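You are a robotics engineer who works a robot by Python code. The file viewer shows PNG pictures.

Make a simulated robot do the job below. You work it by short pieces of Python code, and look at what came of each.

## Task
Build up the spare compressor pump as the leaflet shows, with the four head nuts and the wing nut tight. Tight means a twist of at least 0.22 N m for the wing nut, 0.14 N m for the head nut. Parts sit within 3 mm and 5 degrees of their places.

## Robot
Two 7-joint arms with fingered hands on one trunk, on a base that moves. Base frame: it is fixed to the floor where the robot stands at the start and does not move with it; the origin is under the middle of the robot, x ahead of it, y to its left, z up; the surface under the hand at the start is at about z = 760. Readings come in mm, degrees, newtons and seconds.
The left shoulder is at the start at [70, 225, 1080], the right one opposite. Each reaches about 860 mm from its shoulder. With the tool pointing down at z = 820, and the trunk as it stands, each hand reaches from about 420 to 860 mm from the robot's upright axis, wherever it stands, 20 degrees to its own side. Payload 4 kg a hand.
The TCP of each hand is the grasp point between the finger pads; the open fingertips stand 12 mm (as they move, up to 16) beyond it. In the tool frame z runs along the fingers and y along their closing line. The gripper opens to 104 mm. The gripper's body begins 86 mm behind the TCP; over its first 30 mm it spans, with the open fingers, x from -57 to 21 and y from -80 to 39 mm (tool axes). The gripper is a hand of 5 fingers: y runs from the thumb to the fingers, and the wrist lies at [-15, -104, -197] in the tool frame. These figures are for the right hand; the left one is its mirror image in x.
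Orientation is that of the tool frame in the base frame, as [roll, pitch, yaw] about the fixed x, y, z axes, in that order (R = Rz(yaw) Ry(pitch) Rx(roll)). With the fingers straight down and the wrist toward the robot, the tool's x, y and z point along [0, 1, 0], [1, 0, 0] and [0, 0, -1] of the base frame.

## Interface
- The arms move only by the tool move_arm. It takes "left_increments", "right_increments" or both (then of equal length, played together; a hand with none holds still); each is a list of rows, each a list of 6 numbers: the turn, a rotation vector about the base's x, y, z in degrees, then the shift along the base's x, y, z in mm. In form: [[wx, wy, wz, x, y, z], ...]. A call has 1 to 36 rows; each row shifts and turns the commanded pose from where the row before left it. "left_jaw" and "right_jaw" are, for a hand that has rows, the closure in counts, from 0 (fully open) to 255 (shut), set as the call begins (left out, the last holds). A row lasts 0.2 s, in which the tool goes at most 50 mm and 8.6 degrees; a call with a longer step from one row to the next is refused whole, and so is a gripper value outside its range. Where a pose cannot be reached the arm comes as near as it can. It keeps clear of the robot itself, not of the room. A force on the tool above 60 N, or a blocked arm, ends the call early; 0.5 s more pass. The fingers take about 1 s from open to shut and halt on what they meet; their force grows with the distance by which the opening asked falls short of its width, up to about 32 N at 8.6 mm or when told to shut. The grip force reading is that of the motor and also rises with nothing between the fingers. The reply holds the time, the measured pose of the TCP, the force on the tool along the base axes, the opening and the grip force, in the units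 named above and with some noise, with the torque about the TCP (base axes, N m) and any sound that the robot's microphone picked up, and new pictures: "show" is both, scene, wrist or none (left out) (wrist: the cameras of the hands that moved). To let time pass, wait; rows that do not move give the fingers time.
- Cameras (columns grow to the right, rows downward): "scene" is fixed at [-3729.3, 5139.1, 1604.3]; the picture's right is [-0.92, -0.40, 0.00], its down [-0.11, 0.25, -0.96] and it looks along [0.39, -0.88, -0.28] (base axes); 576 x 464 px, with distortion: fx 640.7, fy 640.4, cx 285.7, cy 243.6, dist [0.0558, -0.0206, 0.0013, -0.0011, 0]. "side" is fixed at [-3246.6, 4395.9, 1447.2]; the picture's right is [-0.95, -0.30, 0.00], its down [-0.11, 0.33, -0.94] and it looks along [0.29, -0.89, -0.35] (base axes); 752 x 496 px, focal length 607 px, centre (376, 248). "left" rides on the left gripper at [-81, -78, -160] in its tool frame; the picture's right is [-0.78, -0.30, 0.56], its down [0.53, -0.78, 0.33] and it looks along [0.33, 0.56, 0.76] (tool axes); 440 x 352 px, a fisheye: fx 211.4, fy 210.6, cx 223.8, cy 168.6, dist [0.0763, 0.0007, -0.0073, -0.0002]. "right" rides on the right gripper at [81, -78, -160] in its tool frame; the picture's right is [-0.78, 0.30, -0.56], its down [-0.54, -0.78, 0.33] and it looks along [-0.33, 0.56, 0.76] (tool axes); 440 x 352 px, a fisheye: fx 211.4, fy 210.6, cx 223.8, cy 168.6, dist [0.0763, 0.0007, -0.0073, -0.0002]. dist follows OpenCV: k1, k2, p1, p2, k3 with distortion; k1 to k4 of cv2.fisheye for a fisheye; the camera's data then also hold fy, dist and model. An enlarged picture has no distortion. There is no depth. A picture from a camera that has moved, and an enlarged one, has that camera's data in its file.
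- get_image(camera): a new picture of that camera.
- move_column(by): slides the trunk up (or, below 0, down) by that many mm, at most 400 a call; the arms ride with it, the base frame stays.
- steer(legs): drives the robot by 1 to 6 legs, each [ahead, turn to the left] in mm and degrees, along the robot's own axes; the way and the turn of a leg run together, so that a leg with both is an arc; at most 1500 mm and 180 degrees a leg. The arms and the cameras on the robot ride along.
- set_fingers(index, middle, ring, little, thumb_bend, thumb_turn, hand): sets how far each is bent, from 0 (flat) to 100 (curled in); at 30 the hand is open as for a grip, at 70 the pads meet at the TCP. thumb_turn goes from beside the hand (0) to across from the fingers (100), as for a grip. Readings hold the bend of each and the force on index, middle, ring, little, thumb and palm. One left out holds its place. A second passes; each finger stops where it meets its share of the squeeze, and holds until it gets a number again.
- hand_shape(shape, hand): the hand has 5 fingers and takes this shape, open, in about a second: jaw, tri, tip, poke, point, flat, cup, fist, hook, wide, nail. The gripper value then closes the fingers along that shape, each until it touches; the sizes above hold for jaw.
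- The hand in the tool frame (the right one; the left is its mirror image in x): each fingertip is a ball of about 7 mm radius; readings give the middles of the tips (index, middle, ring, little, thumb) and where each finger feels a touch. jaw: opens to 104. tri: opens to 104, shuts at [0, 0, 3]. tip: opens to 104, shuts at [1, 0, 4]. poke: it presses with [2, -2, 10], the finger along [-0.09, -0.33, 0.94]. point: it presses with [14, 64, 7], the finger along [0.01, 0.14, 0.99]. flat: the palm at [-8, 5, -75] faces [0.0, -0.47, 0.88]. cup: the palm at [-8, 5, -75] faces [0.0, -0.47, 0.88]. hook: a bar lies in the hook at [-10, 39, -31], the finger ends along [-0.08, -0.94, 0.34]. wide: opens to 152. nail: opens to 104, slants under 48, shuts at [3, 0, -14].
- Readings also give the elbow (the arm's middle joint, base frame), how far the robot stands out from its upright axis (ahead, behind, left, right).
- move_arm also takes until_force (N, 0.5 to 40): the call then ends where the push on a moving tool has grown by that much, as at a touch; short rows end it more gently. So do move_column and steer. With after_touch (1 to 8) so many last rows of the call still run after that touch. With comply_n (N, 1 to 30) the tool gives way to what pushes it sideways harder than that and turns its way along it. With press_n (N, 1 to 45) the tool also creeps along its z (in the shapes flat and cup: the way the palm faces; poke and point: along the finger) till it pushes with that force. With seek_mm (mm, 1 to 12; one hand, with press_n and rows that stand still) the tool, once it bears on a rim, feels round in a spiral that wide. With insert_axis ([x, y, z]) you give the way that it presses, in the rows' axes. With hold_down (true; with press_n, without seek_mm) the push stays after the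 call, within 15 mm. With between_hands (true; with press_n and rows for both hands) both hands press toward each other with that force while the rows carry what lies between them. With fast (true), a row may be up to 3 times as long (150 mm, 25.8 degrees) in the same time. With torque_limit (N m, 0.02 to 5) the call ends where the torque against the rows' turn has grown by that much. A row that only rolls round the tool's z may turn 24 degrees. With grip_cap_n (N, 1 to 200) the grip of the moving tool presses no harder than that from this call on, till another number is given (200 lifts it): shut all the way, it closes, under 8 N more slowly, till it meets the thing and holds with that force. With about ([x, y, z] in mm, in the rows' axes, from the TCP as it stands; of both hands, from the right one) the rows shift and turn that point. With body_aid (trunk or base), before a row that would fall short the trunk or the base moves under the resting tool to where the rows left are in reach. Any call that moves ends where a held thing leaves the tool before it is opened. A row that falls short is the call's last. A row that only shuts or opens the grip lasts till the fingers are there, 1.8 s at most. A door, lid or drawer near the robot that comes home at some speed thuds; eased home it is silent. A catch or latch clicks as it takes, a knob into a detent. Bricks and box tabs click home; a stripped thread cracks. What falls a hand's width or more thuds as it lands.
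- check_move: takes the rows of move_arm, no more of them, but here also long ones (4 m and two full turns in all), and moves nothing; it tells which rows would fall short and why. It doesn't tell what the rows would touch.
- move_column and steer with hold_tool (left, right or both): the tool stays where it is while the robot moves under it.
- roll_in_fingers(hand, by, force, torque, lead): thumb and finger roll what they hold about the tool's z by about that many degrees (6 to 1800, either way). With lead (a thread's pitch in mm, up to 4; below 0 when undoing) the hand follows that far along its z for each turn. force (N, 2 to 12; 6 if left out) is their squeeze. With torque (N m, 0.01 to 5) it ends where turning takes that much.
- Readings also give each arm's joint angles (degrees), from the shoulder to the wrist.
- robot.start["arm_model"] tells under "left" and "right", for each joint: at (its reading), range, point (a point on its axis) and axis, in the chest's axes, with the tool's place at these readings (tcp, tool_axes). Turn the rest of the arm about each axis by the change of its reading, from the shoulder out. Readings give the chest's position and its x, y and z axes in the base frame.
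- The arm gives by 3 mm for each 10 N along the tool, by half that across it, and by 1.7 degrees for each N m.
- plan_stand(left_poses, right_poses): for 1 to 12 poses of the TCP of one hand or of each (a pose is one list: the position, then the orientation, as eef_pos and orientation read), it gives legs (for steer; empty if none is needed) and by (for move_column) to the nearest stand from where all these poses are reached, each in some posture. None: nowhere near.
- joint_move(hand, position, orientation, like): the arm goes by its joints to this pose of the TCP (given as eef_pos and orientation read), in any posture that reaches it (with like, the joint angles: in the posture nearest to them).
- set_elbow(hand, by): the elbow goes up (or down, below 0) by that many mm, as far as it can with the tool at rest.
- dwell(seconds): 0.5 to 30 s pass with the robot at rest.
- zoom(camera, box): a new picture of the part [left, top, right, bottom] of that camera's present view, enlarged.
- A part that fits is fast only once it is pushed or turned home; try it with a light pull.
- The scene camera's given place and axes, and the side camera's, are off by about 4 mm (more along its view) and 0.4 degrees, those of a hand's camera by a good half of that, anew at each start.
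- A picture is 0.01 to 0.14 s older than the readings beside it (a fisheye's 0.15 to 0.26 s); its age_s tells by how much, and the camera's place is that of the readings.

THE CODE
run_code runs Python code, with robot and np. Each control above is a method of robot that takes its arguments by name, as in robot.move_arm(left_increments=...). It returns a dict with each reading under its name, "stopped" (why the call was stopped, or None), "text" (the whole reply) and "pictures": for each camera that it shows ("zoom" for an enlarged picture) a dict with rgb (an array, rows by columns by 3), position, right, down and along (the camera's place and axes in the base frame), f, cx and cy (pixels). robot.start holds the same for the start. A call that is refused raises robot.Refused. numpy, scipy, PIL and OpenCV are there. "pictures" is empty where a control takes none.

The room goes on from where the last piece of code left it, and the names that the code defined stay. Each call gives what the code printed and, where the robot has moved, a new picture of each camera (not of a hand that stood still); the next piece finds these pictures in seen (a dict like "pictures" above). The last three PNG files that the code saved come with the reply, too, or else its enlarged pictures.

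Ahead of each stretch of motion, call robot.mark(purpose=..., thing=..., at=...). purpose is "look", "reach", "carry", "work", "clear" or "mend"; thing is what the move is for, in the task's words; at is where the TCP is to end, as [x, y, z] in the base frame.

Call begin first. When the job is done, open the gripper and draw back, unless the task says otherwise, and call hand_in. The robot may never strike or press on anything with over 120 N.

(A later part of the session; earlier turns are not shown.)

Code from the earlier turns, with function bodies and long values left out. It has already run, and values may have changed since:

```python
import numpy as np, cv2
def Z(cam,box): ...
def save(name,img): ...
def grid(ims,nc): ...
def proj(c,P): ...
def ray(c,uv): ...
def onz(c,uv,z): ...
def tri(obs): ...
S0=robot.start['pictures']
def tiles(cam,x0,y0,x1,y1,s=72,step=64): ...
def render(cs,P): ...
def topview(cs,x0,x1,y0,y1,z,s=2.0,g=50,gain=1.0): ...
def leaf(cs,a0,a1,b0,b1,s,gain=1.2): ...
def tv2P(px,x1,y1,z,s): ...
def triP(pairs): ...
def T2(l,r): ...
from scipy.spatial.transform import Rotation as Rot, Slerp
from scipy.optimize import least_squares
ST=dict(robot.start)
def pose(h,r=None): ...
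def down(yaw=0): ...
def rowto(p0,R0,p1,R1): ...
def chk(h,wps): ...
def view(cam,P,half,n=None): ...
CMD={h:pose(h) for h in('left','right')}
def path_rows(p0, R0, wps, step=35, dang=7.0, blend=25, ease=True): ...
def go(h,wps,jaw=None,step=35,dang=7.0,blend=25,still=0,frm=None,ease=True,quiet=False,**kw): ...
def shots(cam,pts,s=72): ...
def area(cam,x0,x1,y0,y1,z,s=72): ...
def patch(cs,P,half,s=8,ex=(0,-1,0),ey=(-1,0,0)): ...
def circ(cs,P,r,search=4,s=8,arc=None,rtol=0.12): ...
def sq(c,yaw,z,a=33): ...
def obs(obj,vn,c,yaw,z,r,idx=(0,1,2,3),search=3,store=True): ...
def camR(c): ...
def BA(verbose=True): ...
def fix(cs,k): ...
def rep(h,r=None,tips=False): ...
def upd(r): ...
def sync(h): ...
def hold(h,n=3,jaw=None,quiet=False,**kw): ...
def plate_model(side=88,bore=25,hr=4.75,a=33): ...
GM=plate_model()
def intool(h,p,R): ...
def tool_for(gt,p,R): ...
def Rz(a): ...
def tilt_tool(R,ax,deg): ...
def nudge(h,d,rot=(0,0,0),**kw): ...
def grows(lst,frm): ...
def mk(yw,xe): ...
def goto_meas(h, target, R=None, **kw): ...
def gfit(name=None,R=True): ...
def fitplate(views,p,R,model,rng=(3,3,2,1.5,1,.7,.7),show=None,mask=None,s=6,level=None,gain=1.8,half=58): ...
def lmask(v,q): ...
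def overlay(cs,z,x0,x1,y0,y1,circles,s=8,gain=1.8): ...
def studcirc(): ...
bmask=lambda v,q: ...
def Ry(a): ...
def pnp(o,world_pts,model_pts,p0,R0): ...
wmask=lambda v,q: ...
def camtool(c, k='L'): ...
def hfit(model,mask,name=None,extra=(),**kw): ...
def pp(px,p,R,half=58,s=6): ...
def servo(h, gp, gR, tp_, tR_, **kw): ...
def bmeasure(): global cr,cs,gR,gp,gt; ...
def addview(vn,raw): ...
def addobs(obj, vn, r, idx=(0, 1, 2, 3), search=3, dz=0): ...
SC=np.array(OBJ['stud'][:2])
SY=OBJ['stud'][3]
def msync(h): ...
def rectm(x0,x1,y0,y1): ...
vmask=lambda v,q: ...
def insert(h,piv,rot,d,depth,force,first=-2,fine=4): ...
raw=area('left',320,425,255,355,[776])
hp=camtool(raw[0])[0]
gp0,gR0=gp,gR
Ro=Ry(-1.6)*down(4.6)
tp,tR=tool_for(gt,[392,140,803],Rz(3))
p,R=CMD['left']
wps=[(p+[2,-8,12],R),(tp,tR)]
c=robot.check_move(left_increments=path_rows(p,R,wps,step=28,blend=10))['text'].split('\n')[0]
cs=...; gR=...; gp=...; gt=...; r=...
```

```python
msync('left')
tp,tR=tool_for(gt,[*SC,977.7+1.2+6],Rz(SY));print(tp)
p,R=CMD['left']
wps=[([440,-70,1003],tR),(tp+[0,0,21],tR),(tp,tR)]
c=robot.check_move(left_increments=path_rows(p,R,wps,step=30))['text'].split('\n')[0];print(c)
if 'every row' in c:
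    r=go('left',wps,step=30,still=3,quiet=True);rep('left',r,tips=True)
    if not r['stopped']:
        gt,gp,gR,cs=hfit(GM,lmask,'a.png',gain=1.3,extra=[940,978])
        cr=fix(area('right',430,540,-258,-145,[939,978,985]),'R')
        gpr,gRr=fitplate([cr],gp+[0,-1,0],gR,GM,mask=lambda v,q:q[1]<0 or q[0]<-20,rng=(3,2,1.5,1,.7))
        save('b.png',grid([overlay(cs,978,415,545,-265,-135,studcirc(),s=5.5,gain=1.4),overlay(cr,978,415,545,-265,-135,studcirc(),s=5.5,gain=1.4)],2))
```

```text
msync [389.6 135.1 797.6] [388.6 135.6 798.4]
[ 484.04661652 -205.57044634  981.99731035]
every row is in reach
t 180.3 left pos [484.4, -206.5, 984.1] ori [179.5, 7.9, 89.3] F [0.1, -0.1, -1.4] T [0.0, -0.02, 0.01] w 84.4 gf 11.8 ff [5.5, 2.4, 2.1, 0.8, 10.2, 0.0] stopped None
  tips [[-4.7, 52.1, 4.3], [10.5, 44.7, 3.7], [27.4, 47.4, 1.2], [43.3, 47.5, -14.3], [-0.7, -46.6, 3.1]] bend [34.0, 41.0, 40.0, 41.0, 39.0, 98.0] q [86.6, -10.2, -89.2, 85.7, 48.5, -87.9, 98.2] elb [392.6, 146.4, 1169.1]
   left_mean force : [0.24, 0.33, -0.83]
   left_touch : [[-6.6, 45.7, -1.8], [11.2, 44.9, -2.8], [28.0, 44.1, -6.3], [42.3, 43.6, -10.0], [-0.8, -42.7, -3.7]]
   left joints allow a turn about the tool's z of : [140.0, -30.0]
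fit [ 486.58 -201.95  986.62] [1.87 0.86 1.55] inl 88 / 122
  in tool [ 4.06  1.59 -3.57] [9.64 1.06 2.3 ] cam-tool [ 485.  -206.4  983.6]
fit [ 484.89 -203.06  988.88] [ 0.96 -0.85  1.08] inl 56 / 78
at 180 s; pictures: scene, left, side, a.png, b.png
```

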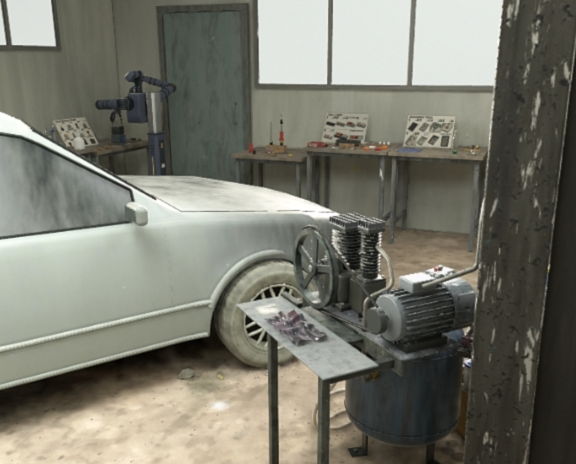

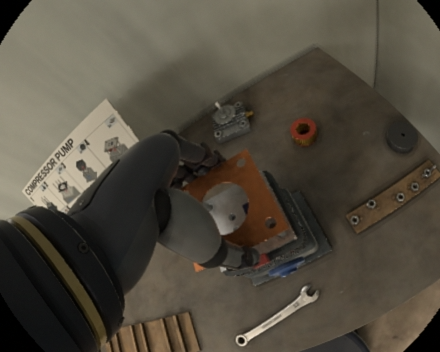

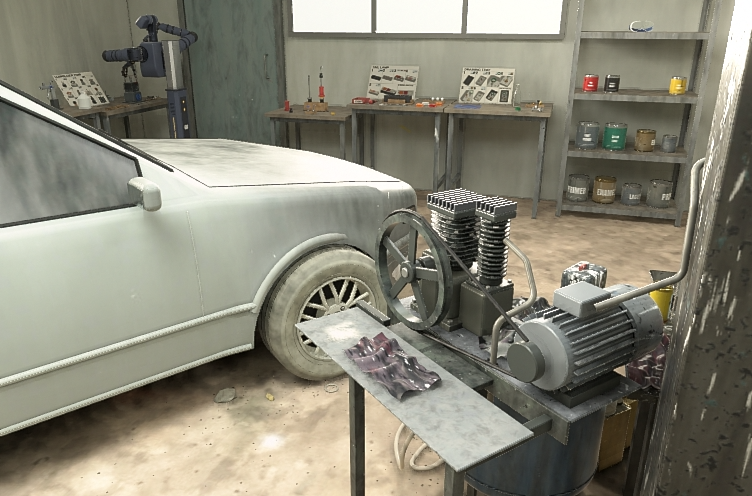

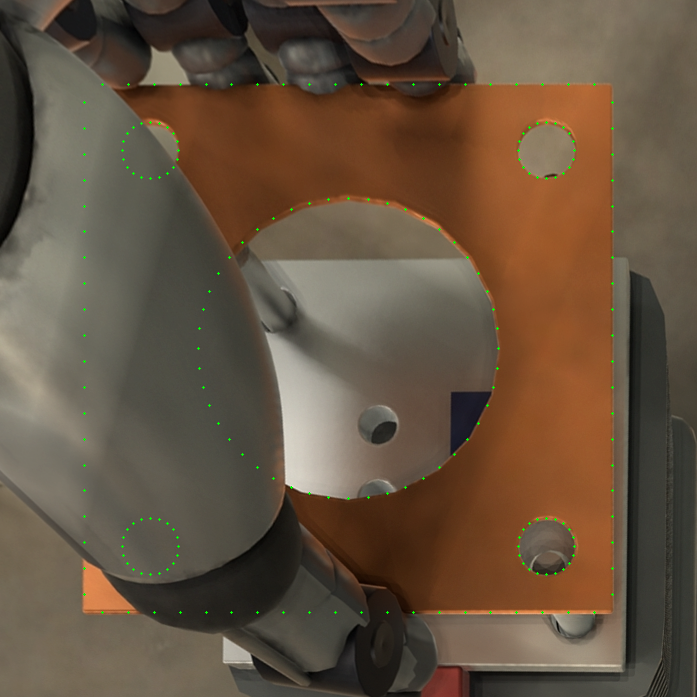

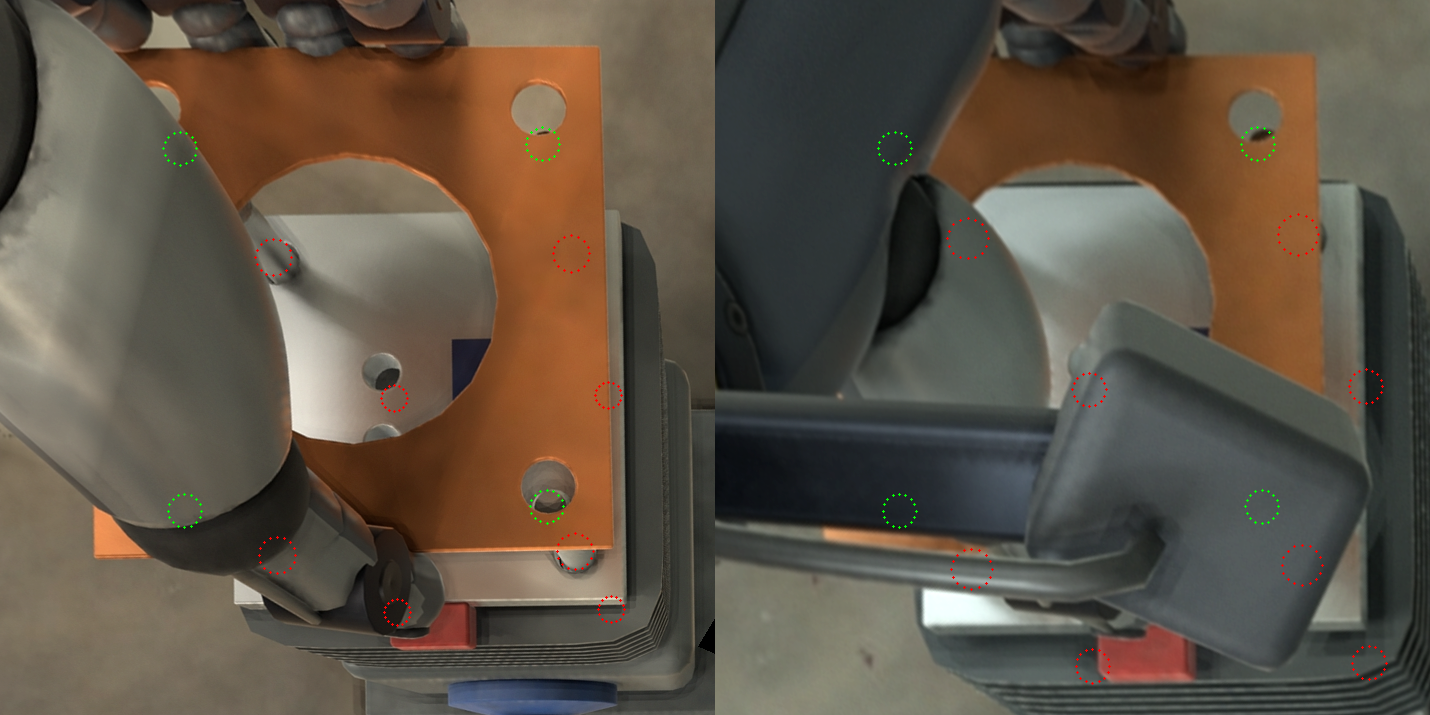

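```python
r=insert('left',gp,(-1.3,-.5,-.8),(-.8,.9),33,4,first=-3,fine=4)
hp,hR=pose('left');P=hp+hR.apply(gt[0]);print(P)
cs=fix(area('left',P[0]-50,P[0]+50,P[1]-50,P[1]+50,[P[2],978]),'L')
save('a.png',topview(cs,420,570,-260,-120,P[2],s=5,gain=1.5,g=0));save('c.png',Z('side',[115,62,160,97])['rgb'])
```

```text
every row is in reach
t 182.7 left pos [485.4, -206.1, 948.8] ori [179.2, 9.0, 88.4] F [-2.7, 0.5, 0.8] T [-0.03, -0.05, 0.07] w 84.9 gf 12.0 ff [4.7, 2.9, 1.5, 1.0, 10.7, 0.1] stopped None
  tips [[-4.7, 52.1, 4.3], [9.7, 44.4, 4.6], [27.4, 47.4, 1.2], [42.8, 48.1, -14.7], [-0.2, -48.2, 2.6]] bend [34.0, 41.0, 40.0, 41.0, 38.0, 99.0] q [82.9, -9.2, -92.4, 86.0, 44.7, -83.9, 99.7] elb [391.8, 149.0, 1154.8]
   left_touch : [[-6.1, 45.7, -1.7], [9.6, 44.8, 0.3], [27.0, 43.6, -7.6], [42.2, 43.8, -10.8], [0.4, -42.6, -4.1]]
   left joints allow a turn about the tool's z of : [140.0, -30.0]
[ 487.06720498 -201.5751998   951.70783866]
at 183 s; pictures: scene, left, side, a.png, c.png
```

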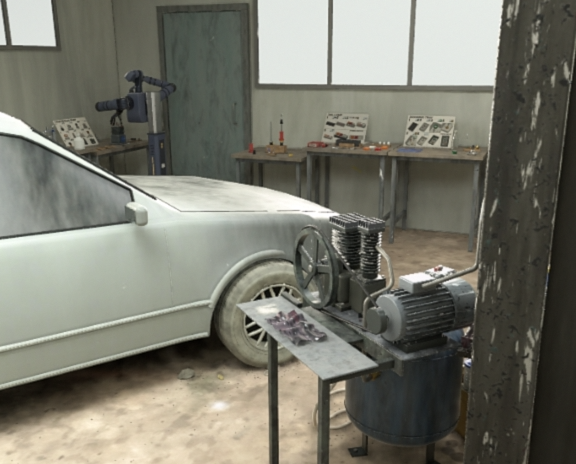

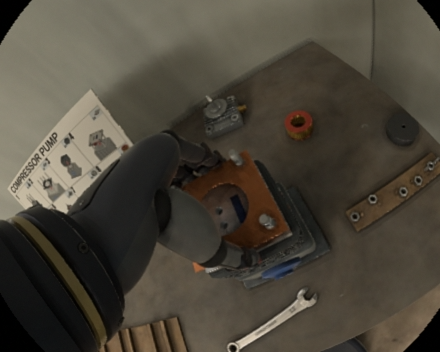

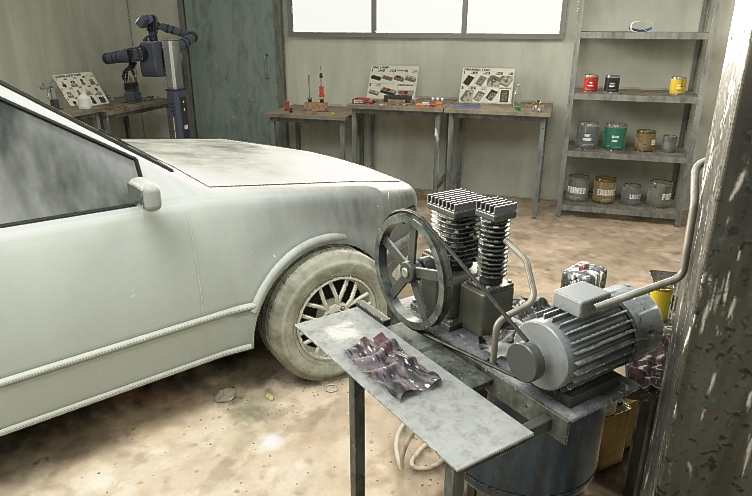

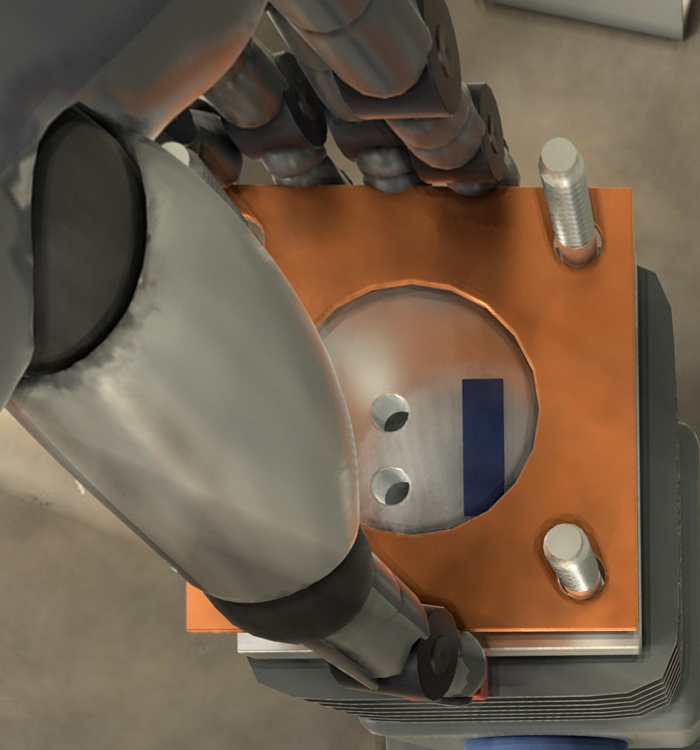

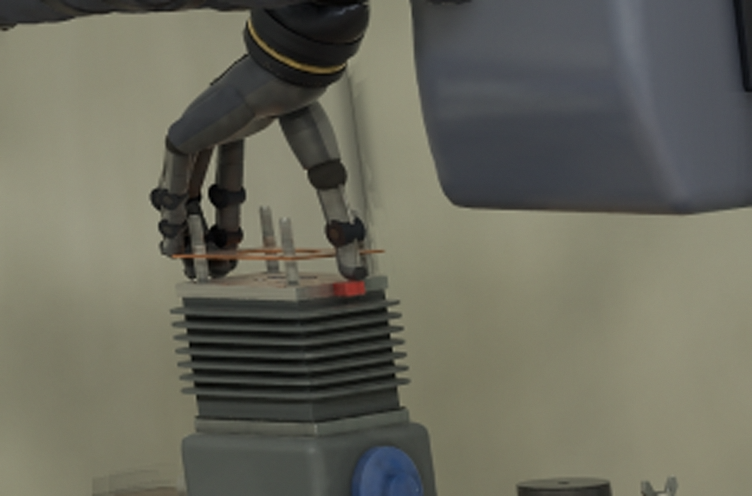

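```python
robot.mark(purpose='clear',thing='orange head gasket',at=[440,110,1010])
r=hold('left',1,jaw=72,quiet=True);rep('left',r)
p,R=CMD['left']
r=go('left',[(p+[0,0,52],R),([470,-100,1008],down(-10)),([440,110,1010],down(-35))],step=36,blend=15,still=2,quiet=True);rep('left',r,tips=True)
cs=fix(area('left',430,540,-260,-150,[940,978]),'L');cr=fix(area('right',430,540,-260,-150,[940,978]),'R')
gp,gR=fitplate([cs],[485.6,-201,940],Rz(.7),GM,rng=(3,2,1.5,1,.7),gain=1.3)
gp,gR=fitplate([cr],[485.6,-202,940],Rz(.7),GM,show='a.png',rng=(3,2,1.5,1,.7),gain=1.3)
save('c.png',Z('side',[115,62,160,97])['rgb'])
print(ST['right_eef_pos'],ST['right_joint angles'],ST['chest position'])
def hyp(h,seq,dx=0,dy=0,hd=0,dz=0):
    Q=Rz(-hd);return chk(h,[(Q.apply(np.array(p,float)-[dx,dy,dz]),Q*R) for p,R in seq])['text'].split('\n')[0]
for dx,dy,hd,dz in[(0,0,0,0),(80,0,0,0),(0,0,20,0),(120,0,0,0),(80,0,-15,0),(80,0,0,-80)]:
    Q=Rz(hd);p0,R0=pose('right');
    seq=[([788,-218,900],down(-11.4)),([788,-218,775],down(-11.4)),([788,-218,880],down(-11.4)),([640,-205,1010],down(-50)),([485,-201,1005],down(-89.3)),([485,-201,955],down(-89.3))]
    print(dx,dy,hd,dz,hyp('right',seq,dx,dy,hd,dz)[:230])
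```

```text
t 184.2 left pos [485.7, -206.5, 949.6] ori [179.2, 9.0, 88.4] F [0.2, 0.8, -0.7] T [0.02, -0.01, 0.01] w 108.5 gf 0.1 ff [0.0, 0.0, 0.1, 0.0, 0.0, 0.0] stopped None
   left_mean force : [-0.59, -0.12, 0.16]
   left joints allow a turn about the tool's z of : [140.0, -30.0]
t 187.4 left pos [439.9, 108.7, 1010.3] ori [179.9, 0.0, 55.5] F [-0.5, -0.9, -0.1] T [-0.01, -0.03, 0.03] w 108.6 gf 0.2 ff [0.0, 0.1, 0.0, 0.1, 0.1, 0.0] stopped None
  tips [[-6.2, 60.7, 1.9], [11.1, 62.1, 3.0], [29.0, 62.5, -1.2], [42.8, 58.8, -21.4], [-0.3, -61.5, 0.2]] bend [28.0, 29.0, 28.0, 29.0, 38.0, 97.0] q [88.6, 53.9, -85.8, 132.4, 64.4, -66.9, 49.0] elb [282.4, 481.8, 1193.8]
   left_mean force : [0.75, 0.29, -0.15]
   left joints allow a turn about the tool's z of : [210.0, -120.0]
fit [ 485.44 -198.33  938.1 ] [ 0.29 -0.01  1.04] inl 140 / 183
fit [ 482.85 -203.61  944.98] [0.02 0.2  0.83] inl 115 / 187
[410.5, -395.9, 1202.1] [26.5, 110.2, 1.6, 118.2, 103.7, -72.7, 28.4] [0.5, 0.1, 1195.0]
0 0 0 0 right hand would fall short: row 1, 2, 3, 4, 5, 6 (row 1: joint 1, 2 at its end (1 is at the shoulder); short by 130.0 mm and 3.0 degrees; another posture of the arm reaches the last pose; with body_aid the robot looks for a place
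80 0 0 0 right hand would fall short: row 1, 2, 3, 4, 6 (row 1: joint 1, 2 at its end (1 is at the shoulder); short by 69.0 mm and 2.0 degrees; another posture of the arm reaches the last pose; with body_aid the robot looks for a place fro
0 0 20 0 right hand would fall short: row 2, 3 (row 2: joint 1, 2 at its end (1 is at the shoulder); short by 116.0 mm and 0.0 degrees; another posture of the arm reaches the last pose; with body_aid the robot looks for a place from which 
120 0 0 0 right hand would fall short: row 1, 2, 3, 4, 5, 6 (row 1: joint 1, 2 at its end (1 is at the shoulder); short by 42.0 mm and 1.0 degrees; another posture of the arm reaches the last pose; with body_aid the robot looks for a place 
80 0 -15 0 right hand would fall short: row 1, 2, 3, 4, 5, 6 (row 1: joint 1, 2 at its end (1 is at the shoulder); short by 194.0 mm and 1.0 degrees; another posture of the arm reaches the last pose; with body_aid the robot looks for a place
80 0 0 -80 right hand would fall short: row 1, 2, 3, 4 (row 1: joint 1, 2 at its end (1 is at the shoulder); short by 35.0 mm and 1.0 degrees; another posture of the arm reaches the last pose; with body_aid the robot looks for a place from w
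at 187 s; pictures: scene, left, side, a.png, c.png
```

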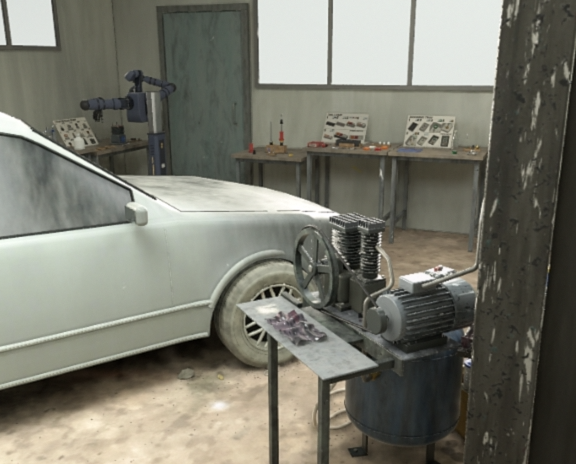

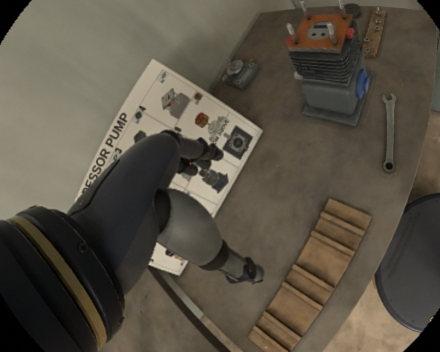

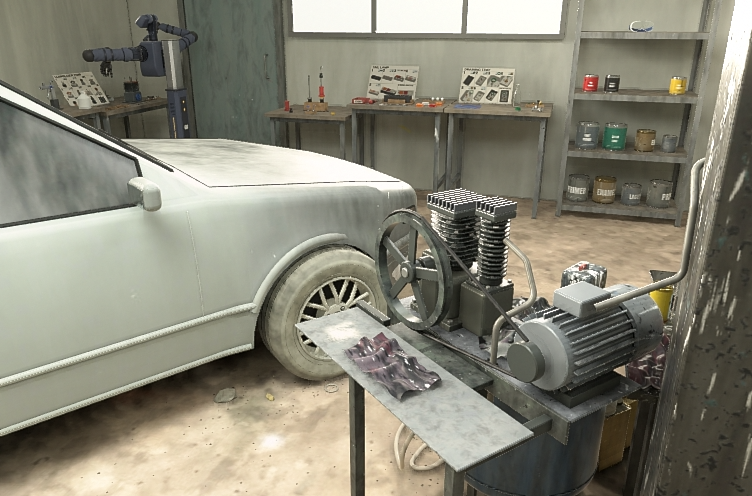

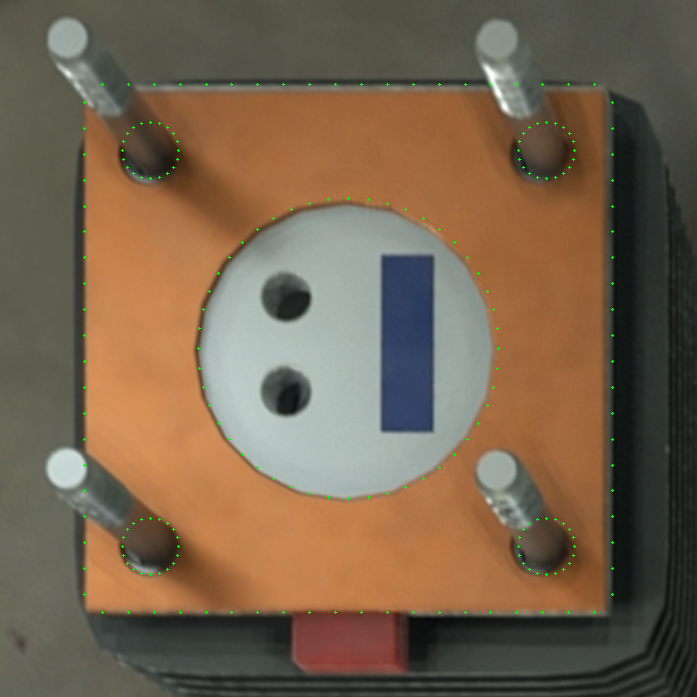

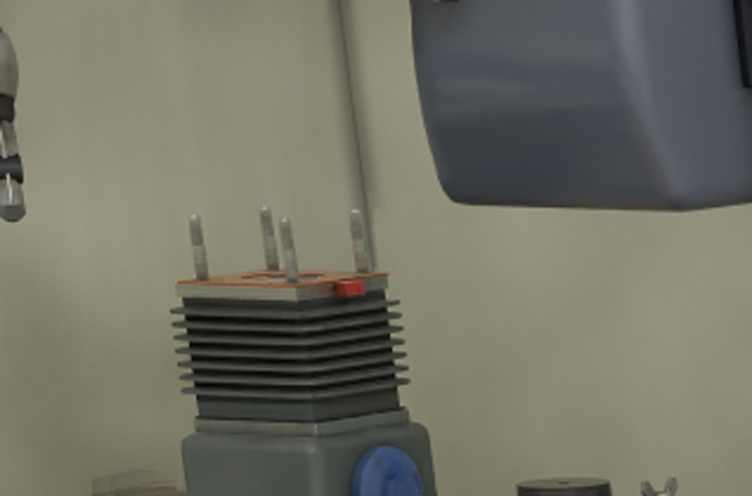

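```python
AM=robot.start['arm_model']
def fk(h,q,chest=(0,0,1195),hd=0):
    m=AM[h];pts=np.array(m['point'],float);ax=np.array(m['axis'],float);ax/=np.linalg.norm(ax,axis=1)[:,None]
    Rm=np.eye(3);t=np.zeros(3);P=[]
    for i in range(7):
        P.append(Rm@pts[i]+t)
        Ri=Rot.from_rotvec(ax[i]*np.radians(q[i]-m['at'][i])).as_matrix()
        t=t+Rm@(pts[i]-Ri@pts[i]);Rm=Rm@Ri
    tcp=Rm@np.array(m['tcp'])+t;T=Rm@np.array(m['tool_axes']).T
    H=Rz(hd).as_matrix();c=np.array(chest,float)
    return H@tcp+c,H@T,np.array(P)@H.T+c
for h in('left','right'):
    p,T,P=fk(h,ST[h+'_joint angles'],ST['chest position']);print(h,p.round(1),ST[h+'_eef_pos'],P[3].round(),ST[h+'_elbow'],(Rot.from_matrix(T)*pose(h)[1].inv()).magnitude())
LO=np.array(AM['right']['range'])[:,0];HI=np.array(AM['right']['range'])[:,1]
def ik(h,p,R,q0,chest,hd=0,w=0.02):
    q0=np.clip(q0,LO+1,HI-1)
    def f(q):
        a,T,P=fk(h,q,chest,hd);return np.r_[a-p,(Rot.from_matrix(T)*R.inv()).as_rotvec(degrees=True)*4,(q-q0)*w]
    s=least_squares(f,q0,bounds=(LO,HI));return s.x,np.linalg.norm(s.fun[:6])
def segd(a,b,p):
    t=np.clip((p-a)@(b-a)/((b-a)@(b-a)),0,1);return np.linalg.norm(a+t*(b-a)-p)
def clear_studs(P): return min(segd(P[i],P[j],s) for s in sq(SC,SY,978) for i,j in[(1,3),(3,5)])
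seq=[([788,-218,900],down(-11.4)),([788,-218,775],down(-11.4)),([640,-205,1010],down(-50)),([485,-201,1005],down(-89.3)),([485,-201,955],down(-89.3))]
for ch,hd in[((0,0,1195),20),((80,0,1195),0),((120,0,1195),0),((80,0,1130),0)]:
    q=np.array([80,35,-90,70,50,-60,90.]);print(ch,hd)
    for p,R in seq:
        q,e=ik('right',np.array(p,float),R,q,ch,hd);P=fk('right',q,ch,hd)[2]
        print('  ',p,q.round(),round(e,1),'elbow',P[3].round(),'clear',round(clear_studs(P)))
```

```text
left [ 439.8  109.4 1009.9] [439.9, 108.7, 1010.3] [ 281.  480. 1191.] [282.4, 481.8, 1193.8] 0.002033088659685955
right [ 410.8 -395.5 1202.1] [410.5, -395.9, 1202.1] [  37. -534. 1307.] [36.9, -535.5, 1307.9] 0.001143949547504806
(0, 0, 1195) 20
   [788, -218, 900] [ 81.  56. -93.  69.  57. -55.  59.] 0.0 elbow [ 420. -364. 1162.] clear 161
   [788, -218, 775] [ 68.  48. -95.  56.  53. -41.  63.] 0.0 elbow [ 428. -329. 1106.] clear 79
   [640, -205, 1010] [  90.   63.  -88.  105.   55. -105.  106.] 0.0 elbow [ 397. -398. 1195.] clear 226
   [485, -201, 1005] [ 114.   61. -117.  123.   89. -115.  168.] 0.0 elbow [ 393. -392. 1261.] clear 234
   [485, -201, 955] [ 109.   59. -121.  123.   84. -109.  170.] 0.0 elbow [ 402. -386. 1244.] clear 188
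(80, 0, 1195) 0
   [788, -218, 900] [ 83.  33. -95.  72.  54. -58.  63.] 0.0 elbow [ 434. -389. 1156.] clear 164
   [788, -218, 775] [ 71.  27. -98.  59.  47. -46.  67.] 0.0 elbow [ 436. -356. 1094.] clear 84
   [640, -205, 1010] [  93.   38.  -92.  105.   58. -105.  112.] 0.0 elbow [ 422. -412. 1209.] clear 230
   [485, -201, 1005] [ 121.   29. -122.  122.  100. -100.  172.] 0.1 elbow [ 410. -370. 1338.] clear 236
   [485, -201, 955] [ 129.   13. -143.  122.  105.  -76.  172.] 0.0 elbow [ 410. -290. 1388.] clear 189
(120, 0, 1195) 0
   [788, -218, 900] [ 83.  39. -97.  84.  50. -62.  70.] 0.0 elbow [ 457. -416. 1160.] clear 172
   [788, -218, 775] [  71.   33. -100.   72.   41.  -50.   75.] 0.0 elbow [ 461. -388. 1099.] clear 100
   [640, -205, 1010] [  93.   41.  -91.  114.   60. -109.  118.] 0.0 elbow [ 452. -425. 1207.] clear 229
   [485, -201, 1005] [ 139.   16. -140.  130.  112.  -78.  172.] 0.1 elbow [ 411. -301. 1429.] clear 236
   [485, -201, 955] [ 135.    8. -147.  128.  111.  -68.  172.] 9.8 elbow [ 432. -260. 1418.] clear 195
(80, 0, 1130) 0
   [788, -218, 900] [ 88.  34. -92.  74.  58. -65.  60.] 0.0 elbow [ 433. -395. 1119.] clear 152
   [788, -218, 775] [ 77.  31. -96.  67.  50. -53.  65.] 0.0 elbow [ 435. -377. 1060.] clear 81
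   [640, -205, 1010] [ 100.   37.  -89.  103.   64. -109.  109.] 0.0 elbow [ 420. -410. 1178.] clear 218
   [485, -201, 1005] [ 118.   34. -107.  121.  103. -115.  170.] 0.0 elbow [ 403. -395. 1257.] clear 234
   [485, -201, 955] [ 117.   32. -115.  122.  100. -107.  172.] 0.0 elbow [ 412. -385. 1253.] clear 189
at 187 s; pictures: none, as the robot has not moved
```

```python
rng_=np.random.default_rng(0)
def best(h,p,R,ch,hd,n=14):
    out=[]
    for i in range(n):
        q0=np.array([rng_.uniform(60,120),rng_.uniform(10,70),rng_.uniform(-110,-60),rng_.uniform(60,130),rng_.uniform(20,120),rng_.uniform(-100,-40),rng_.uniform(-170,170)])
        q,e=ik(h,np.array(p,float),R,q0,ch,hd)
        if e<0.5: out.append((np.minimum(q-LO,HI-q).min(),q))
    out.sort(key=lambda a:-a[0]);return out[:1]
STUD=dict(zip(['FL','FR','NL','NR'],sq(SC,SY,975)))
for ch,hd in[((0,0,1195),0),((80,0,1195),0),((80,0,1260),0)]:
    print(ch,hd)
    for n,p,yaw in[('head',[788,-218,810],20),('headplace',[485,-201,1045],-58),('headplace',[485,-201,990],-58),('NR',STUD['NR'],-45),('FR',STUD['FR'],45),('FL',STUD['FL'],135),('NL',STUD['NL'],-135),('nut1',[452,-334,765],30),('nut4',[443,-457,765],30),('wing',[485,-201,1040],30)]:
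        b=best('right',p,down(yaw),ch,hd,8)
        print('  ',n,yaw,[(round(m),q.round(),fk('right',q,ch,hd)[2][3].round()) for m,q in b])
```

```text
(0, 0, 1195) 0
   head 20 []
   headplace -58 [(10, array([ 113.,   38., -108.,  118.,   78., -105.,  133.]), array([ 323., -411., 1298.]))]
   headplace -58 [(22, array([ 116.,   33., -122.,  118.,   77.,  -93.,  139.]), array([ 330., -392., 1311.]))]
   NR -45 [(13, array([ 102.,   50., -109.,  131.,   60.,  -99.,  125.]), array([ 293., -465., 1237.]))]
   FR 45 [(33, array([ 89.,  66., -94., 111.,  89., -49.,  -1.]), array([ 220., -519., 1193.]))]
   FL 135 [(20, array([ 84.,  36., -83.,  75., 121., -95., -95.]), array([ 346., -405., 1167.]))]
   NL -135 [(1, array([  97.,   26., -103.,   93.,  109., -114., -157.]), array([ 372., -354., 1227.]))]
   nut1 30 [(38, array([ 43.,  75., -80., 106.,  59., -24.,  12.]), array([ 143., -539., 1123.]))]
   nut4 30 [(51, array([ 33.,  82., -69.,  91., 113., -22., -46.]), array([ 110., -549., 1145.]))]
   wing 30 [(20, array([100.,  66., -94., 124.,  78., -60.,  33.]), array([ 221., -518., 1222.]))]
(80, 0, 1195) 0
   head 20 [(55, array([ 69.,  32., -86.,  58.,  72., -38.,  11.]), array([ 420., -385., 1093.]))]
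   headplace -58 [(11, array([ 121.,   39., -113.,  133.,   86., -103.,  146.]), array([ 383., -417., 1329.]))]
   headplace -58 [(10, array([ 111.,   38., -114.,  134.,   77., -104.,  150.]), array([ 405., -415., 1284.]))]
   NR -45 []
   FR 45 [(17, array([  96.,   77., -101.,  127.,   84.,  -48.,    7.]), array([ 243., -542., 1201.]))]
   FL 135 [(27, array([ 83.,  47., -85.,  97., 122., -88., -86.]), array([ 387., -454., 1169.]))]
   NL -135 [(0, array([  91.,   32.,  -96.,  112.,  111., -115., -141.]), array([ 440., -384., 1200.]))]
   nut1 30 [(26, array([ 50.,  85., -98., 118.,  31., -18.,  39.]), array([ 186., -552., 1162.]))]
   nut4 30 [(36, array([  64.,   93., -111.,  102.,  128.,  -12.,  -61.]), array([ 149., -555., 1188.]))]
   wing 30 [(4, array([ 108.,   75., -100.,  140.,   76.,  -62.,   40.]), array([ 252., -538., 1226.]))]
(80, 0, 1260) 0
   head 20 [(45, array([ 59.,  26., -75.,  47.,  69., -35.,   1.]), array([ 415., -354., 1110.]))]
   headplace -58 [(10, array([ 112.,   37., -117.,  134.,   76., -101.,  152.]), array([ 407., -410., 1355.]))]
   headplace -58 [(12, array([ 102.,   36., -119.,  132.,   66., -101.,  155.]), array([ 422., -406., 1308.]))]
   NR -45 [(1, array([  86.,   52., -109.,  143.,   46., -107.,  137.]), array([ 365., -475., 1238.]))]
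   FR 45 [(19, array([ 49.,  74., -62., 125.,  72., -50.,   5.]), array([ 237., -537., 1196.]))]
   FL 135 [(38, array([  88.,   46., -103.,   95.,  126.,  -76.,  -95.]), array([ 394., -448., 1248.]))]
   NL -135 [(6, array([  86.,   31., -101.,  110.,  103., -109., -144.]), array([ 441., -379., 1235.]))]
   nut1 30 [(36, array([  2.,  74., -50., 108.,  38., -18.,  21.]), array([ 167., -537., 1153.]))]
   nut4 30 [(50, array([ 41.,  84., -97.,  93.,  -8.,   9.,  74.]), array([ 185., -551., 1217.]))]
   wing 30 [(4, array([ 83.,  75., -88., 140.,  61., -59.,  42.]), array([ 253., -539., 1248.]))]
at 187 s; pictures: none, as the robot has not moved
```

```python
ch=(65,0,1195)
qa=np.array(ST['right_joint angles']);pa=np.array([720,-275,1000.])
qb,e=ik('right',pa,down(20),np.array([80,45,-88,75,75,-55,12.]),ch);print(qb.round(),e)
for t in np.linspace(0,1,9):
    p,T,P=fk('right',qa+t*(qb-qa),ch);print(round(t,2),p.round(),'cam',(p+T@[81,-78,-160]).round(),'elb',P[3].round(),'z',T[:,2].round(2),round(clear_studs(P)))
q=qb
for p,yaw in[([788,-218,880],20),([788,-218,810],20),([780,-218,900],20),([640,-215,1045],-20),([485,-201,1045],-58),([485,-201,990],-58)]:
    q,e=ik('right',np.array(p,float),down(yaw),q,ch);P=fk('right',q,ch)[2];print(p,q.round(),round(e,1),P[3].round(),round(clear_studs(P)))
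```

```text
[ 86.  52. -83.  84.  78. -57.  14.] 0.0017658816652398707
0.0 [ 475. -396. 1202.] cam [ 398. -315. 1362.] elb [ 102. -534. 1307.] z [-0.  0. -1.] 385
0.12 [ 499. -419. 1177.] cam [ 419. -354. 1343.] elb [ 112. -547. 1265.] z [ 0.03  0.11 -0.99] 385
0.25 [ 527. -428. 1145.] cam [ 446. -378. 1315.] elb [ 132. -554. 1227.] z [ 0.04  0.2  -0.98] 385
0.38 [ 560. -423. 1110.] cam [ 477. -385. 1283.] elb [ 161. -554. 1195.] z [ 0.04  0.26 -0.96] 384
0.5 [ 594. -403. 1076.] cam [ 511. -374. 1251.] elb [ 197. -549. 1172.] z [ 0.02  0.29 -0.96] 369
0.62 [ 628. -374. 1047.] cam [ 544. -348. 1221.] elb [ 237. -537. 1158.] z [-0.01  0.28 -0.96] 334
0.75 [ 661. -339. 1023.] cam [ 574. -311. 1196.] elb [ 278. -520. 1156.] z [-0.02  0.23 -0.97] 298
0.88 [ 691. -304. 1007.] cam [ 599. -268. 1176.] elb [ 318. -498. 1163.] z [-0.03  0.13 -0.99] 270
1.0 [ 720. -275. 1000.] cam [ 619. -226. 1160.] elb [ 354. -472. 1181.] z [-0. -0. -1.] 253
[788, -218, 880] [ 76.  33. -86.  60.  75. -45.  10.] 0.0 [ 414. -389. 1127.] 158
[788, -218, 810] [ 70.  29. -86.  52.  76. -38.   6.] 0.0 [ 414. -369. 1094.] 116
[780, -218, 900] [ 78.  36. -86.  65.  75. -47.  13.] 0.0 [ 409. -400. 1137.] 170
[640, -215, 1045] [ 90.  47. -82. 109.  56. -91.  79.] 0.0 [ 373. -454. 1199.] 255
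[485, -201, 1045] [ 106.   41.  -97.  131.   80. -115.  142.] 0.0 [ 385. -428. 1266.] 270
[485, -201, 990] [ 101.   41. -103.  131.   72. -111.  145.] 0.0 [ 394. -426. 1239.] 217
at 187 s; pictures: none, as the robot has not moved
```

```python
c=S0['right']
for uv in[(157,300),(145,325),(131,350)]: print(onz(c,uv,0).round())
c=seen['left'];print(ST['stands out'])
save('a.png',Z('right',[100,200,260,352])['rgb'])
```

```text
[ 221. -767.    0.]
[  62. -756.    0.]
[-103. -733.    0.]
[523.0, 270.0, 545.0, 611.0]
at 187 s; pictures: a.png
```

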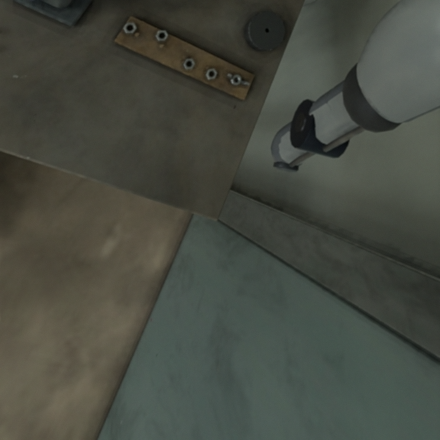

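```python
robot.mark(purpose='reach',thing='cylinder head',at=[788,-218,810])
r=upd(robot.steer(legs=[[65,0]]));print(r['stopped'],r['robot x, y, heading'],r['chest position'])
if not r['stopped']:
    r=upd(robot.hand_shape(shape='tri',hand='right'));rep('right',r,tips=True)
    r=upd(robot.joint_move(hand='right',position=[720,-275,1000],orientation=[180,0,110],like=[float(x) for x in qb]));rep('right',r,tips=True)
    sync('left');CMD['right']=(np.array([720,-275,1000.]),down(20))
    wps=[([788,-218,885],down(20))]
    c=robot.check_move(right_increments=path_rows(*CMD['right'],wps+[([788,-218,808],down(20))]))['text'].split('\n')[0];print(c)
    if 'every row' in c and not r['stopped']:
        r=go('right',wps,jaw=70,still=3,quiet=True);rep('right',r,tips=True)
        raw=area('right',735,845,-285,-165,[790,812,854]);cr=fix(raw,'R');rawl=area('left',735,845,-285,-165,[790,812,854]);cl=fix(rawl,'L')
        save('a.png',grid([topview(cr,720,860,-295,-150,790,s=5,g=20,gain=1.6),topview(cr,720,860,-295,-150,812,s=5,g=20,gain=1.6)],2))
        im,t=patch(cl,[788,-218,830],90,4,[-.6,-.8,0],[0,0,-1]);save('b.png',(im*1.8).clip(0,255))
```

```text
None [67.4, -0.9, 0.1] [62.4, 0.0, 1195.1]
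t 189.9 right pos [476.2, -395.1, 1202.9] ori [180.0, -0.1, 89.9] F [-0.2, -0.5, -0.7] T [0.01, -0.03, -0.06] w 102.1 gf 0.2 ff [0.0, 0.0, 0.0, 0.0, 0.0, 0.1] stopped None
  tips [[8.9, 58.1, 3.1], [-7.6, 58.2, 4.8], [-25.2, -7.7, -50.0], [-35.9, -9.8, -55.3], [0.9, -58.8, 2.8]] bend [31.0, 30.0, 92.0, 92.0, 30.0, 97.0] q [26.5, 110.2, 1.6, 118.3, 103.6, -72.7, 28.4] elb [101.0, -533.9, 1304.4]
t 192.9 right pos [720.8, -274.2, 999.3] ori [-179.9, 0.1, 110.1] F [-0.1, -0.4, 0.1] T [-0.01, 0.0, 0.01] w 102.1 gf 0.1 ff [0.1, 0.0, 0.0, 0.0, 0.0, 0.0] stopped None
  tips [[8.9, 58.1, 3.1], [-7.6, 58.2, 4.8], [-24.7, -7.6, -55.0], [-36.1, -10.5, -62.4], [-0.2, -60.1, 1.9]] bend [31.0, 30.0, 95.0, 96.0, 30.0, 97.0] q [85.8, 51.6, -83.0, 83.9, 78.5, -57.5, 14.1] elb [353.6, -471.5, 1180.7]
every row is in reach
t 195.0 right pos [786.3, -218.4, 886.9] ori [-179.9, 0.1, 110.0] F [-0.4, 0.2, 0.2] T [0.01, -0.01, 0.02] w 77.4 gf 0.0 ff [0.0, 0.0, 0.0, 0.1, 0.0, 0.1] stopped None
  tips [[7.7, 44.2, 4.1], [-8.1, 44.9, 4.3], [-24.7, -7.6, -55.0], [-35.9, -8.5, -60.8], [0.5, -45.0, 2.8]] bend [41.0, 41.0, 95.0, 96.0, 40.0, 99.0] q [76.5, 33.7, -85.2, 61.0, 75.2, -45.7, 10.2] elb [410.3, -393.3, 1127.7]
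   right_mean force : [0.15, -0.19, -0.26]
   right joints allow a turn about the tool's z of : [100.0, -40.0]
at 195 s; pictures: scene, right, left, side, a.png, b.png
```

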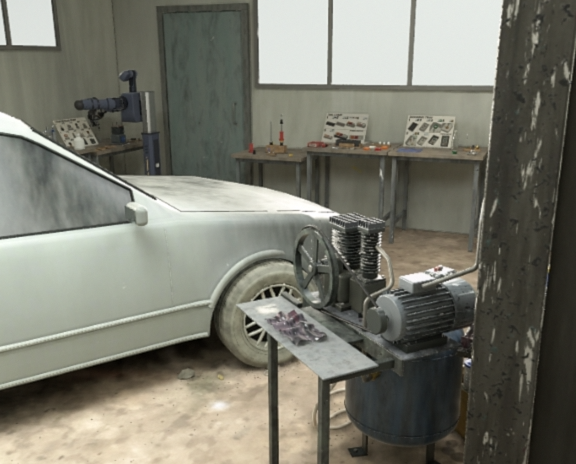

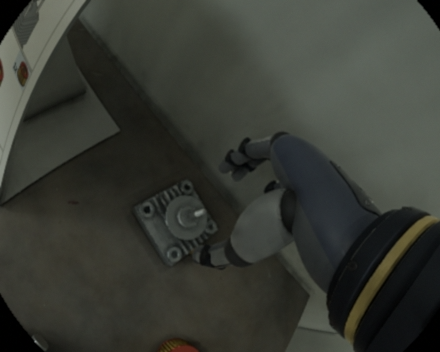

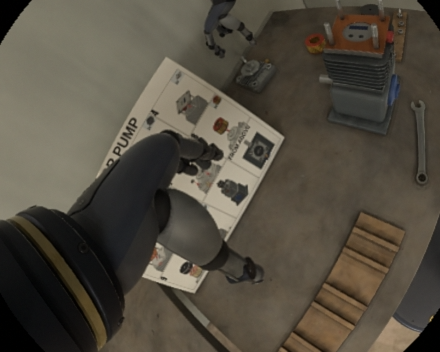

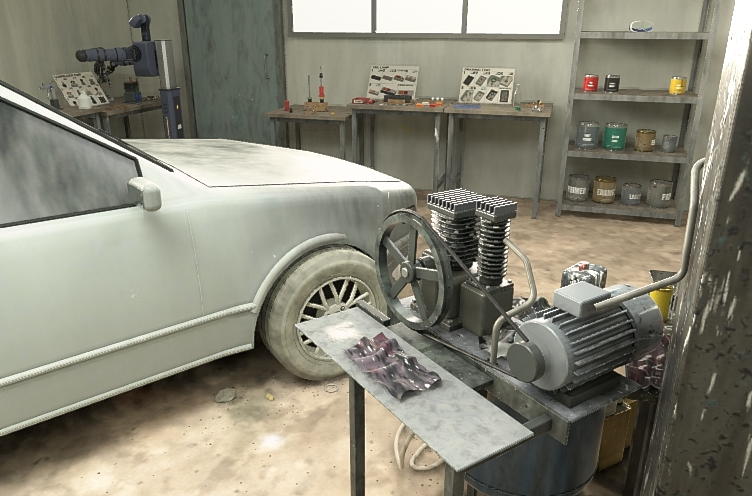

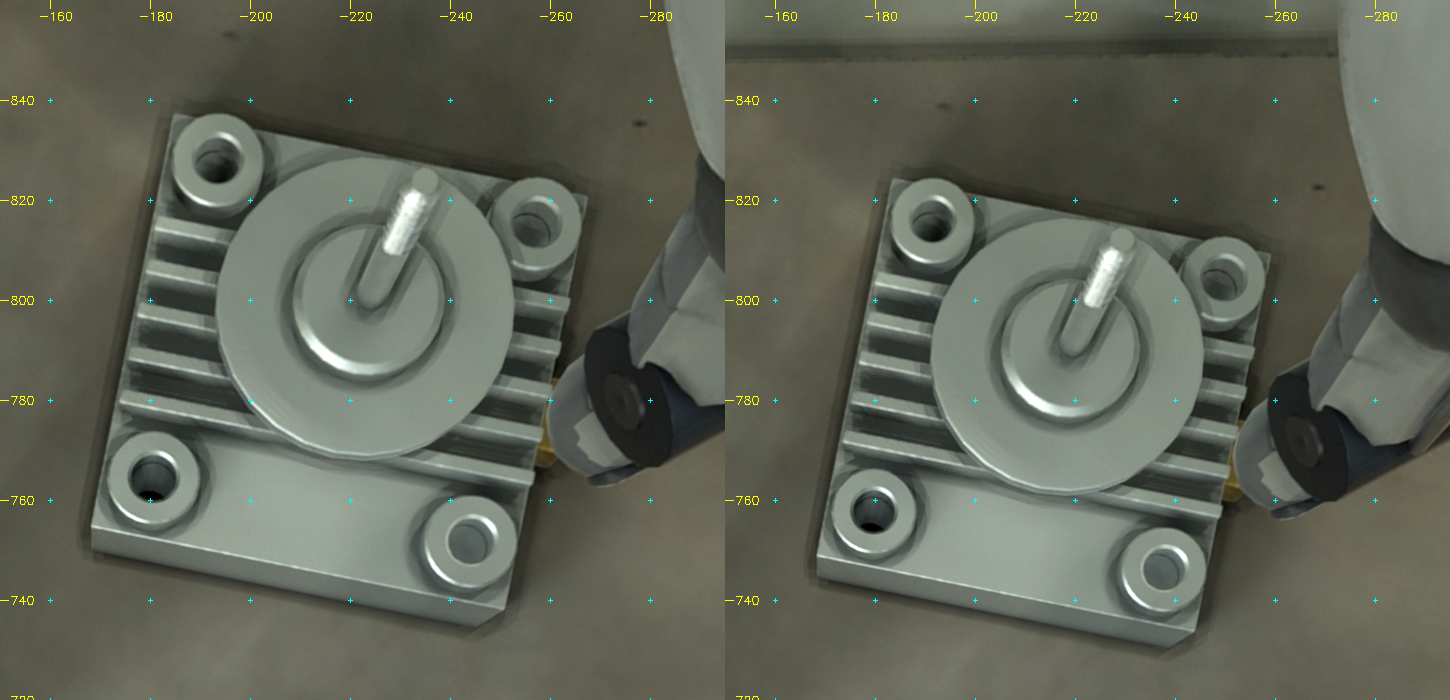

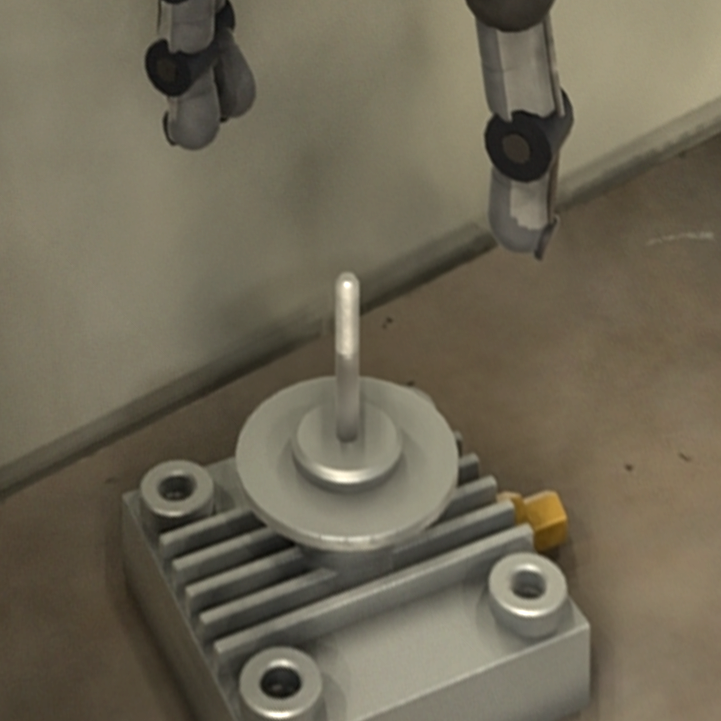

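```python
def headmodel():
    P=[];N=[]
    for cx,cy in[(33,33),(33,-33),(-33,33),(-33,-33)]:
        for rr in(4.75,9.2):
            for t in np.linspace(0,2*np.pi,20,endpoint=False):
                n=np.array([np.cos(t),np.sin(t),0]);P.append(np.array([cx,cy,0])+rr*n);N.append(n)
    return np.array(P),np.array(N)
HM=headmodel()
gp,gR=fitplate([cr],[791,-219.6,787],Rz(-11),HM,show='a.png',rng=(1.5,1,.7,.7),gain=1.6);print(camtool(raw[0],'R')[0])
print(circ(cr,[gp[0],gp[1],807.5],27.7,2,rtol=.03)[:2])
hy=gR.as_euler('xyz',degrees=True)[2];PY=10
print(chk('right',[([791,-219.6,801.5],down(PY)),([785,-219.6,860],down(PY)),([700,-215,1000],down(0)),([600,-205,1035],down(-35)),([485,-201,1035],down(PY+SY-90-hy)),([485,-201,982],down(PY+SY-90-hy))])['text'].split('\n')[0],PY+SY-90-hy)
```

```text
fit [ 791.63 -219.66  785.38] [ -0.68  -0.15 -11.59] inl 103 / 158
[ 786.65772953 -219.07888414  884.76658499]
(array([ 791.06141968, -219.35001659,  807.5       ]), np.float64(27.786202005298012))
every row is in reach -67.72009364182016
at 195 s; pictures: scene, side, a.png
```

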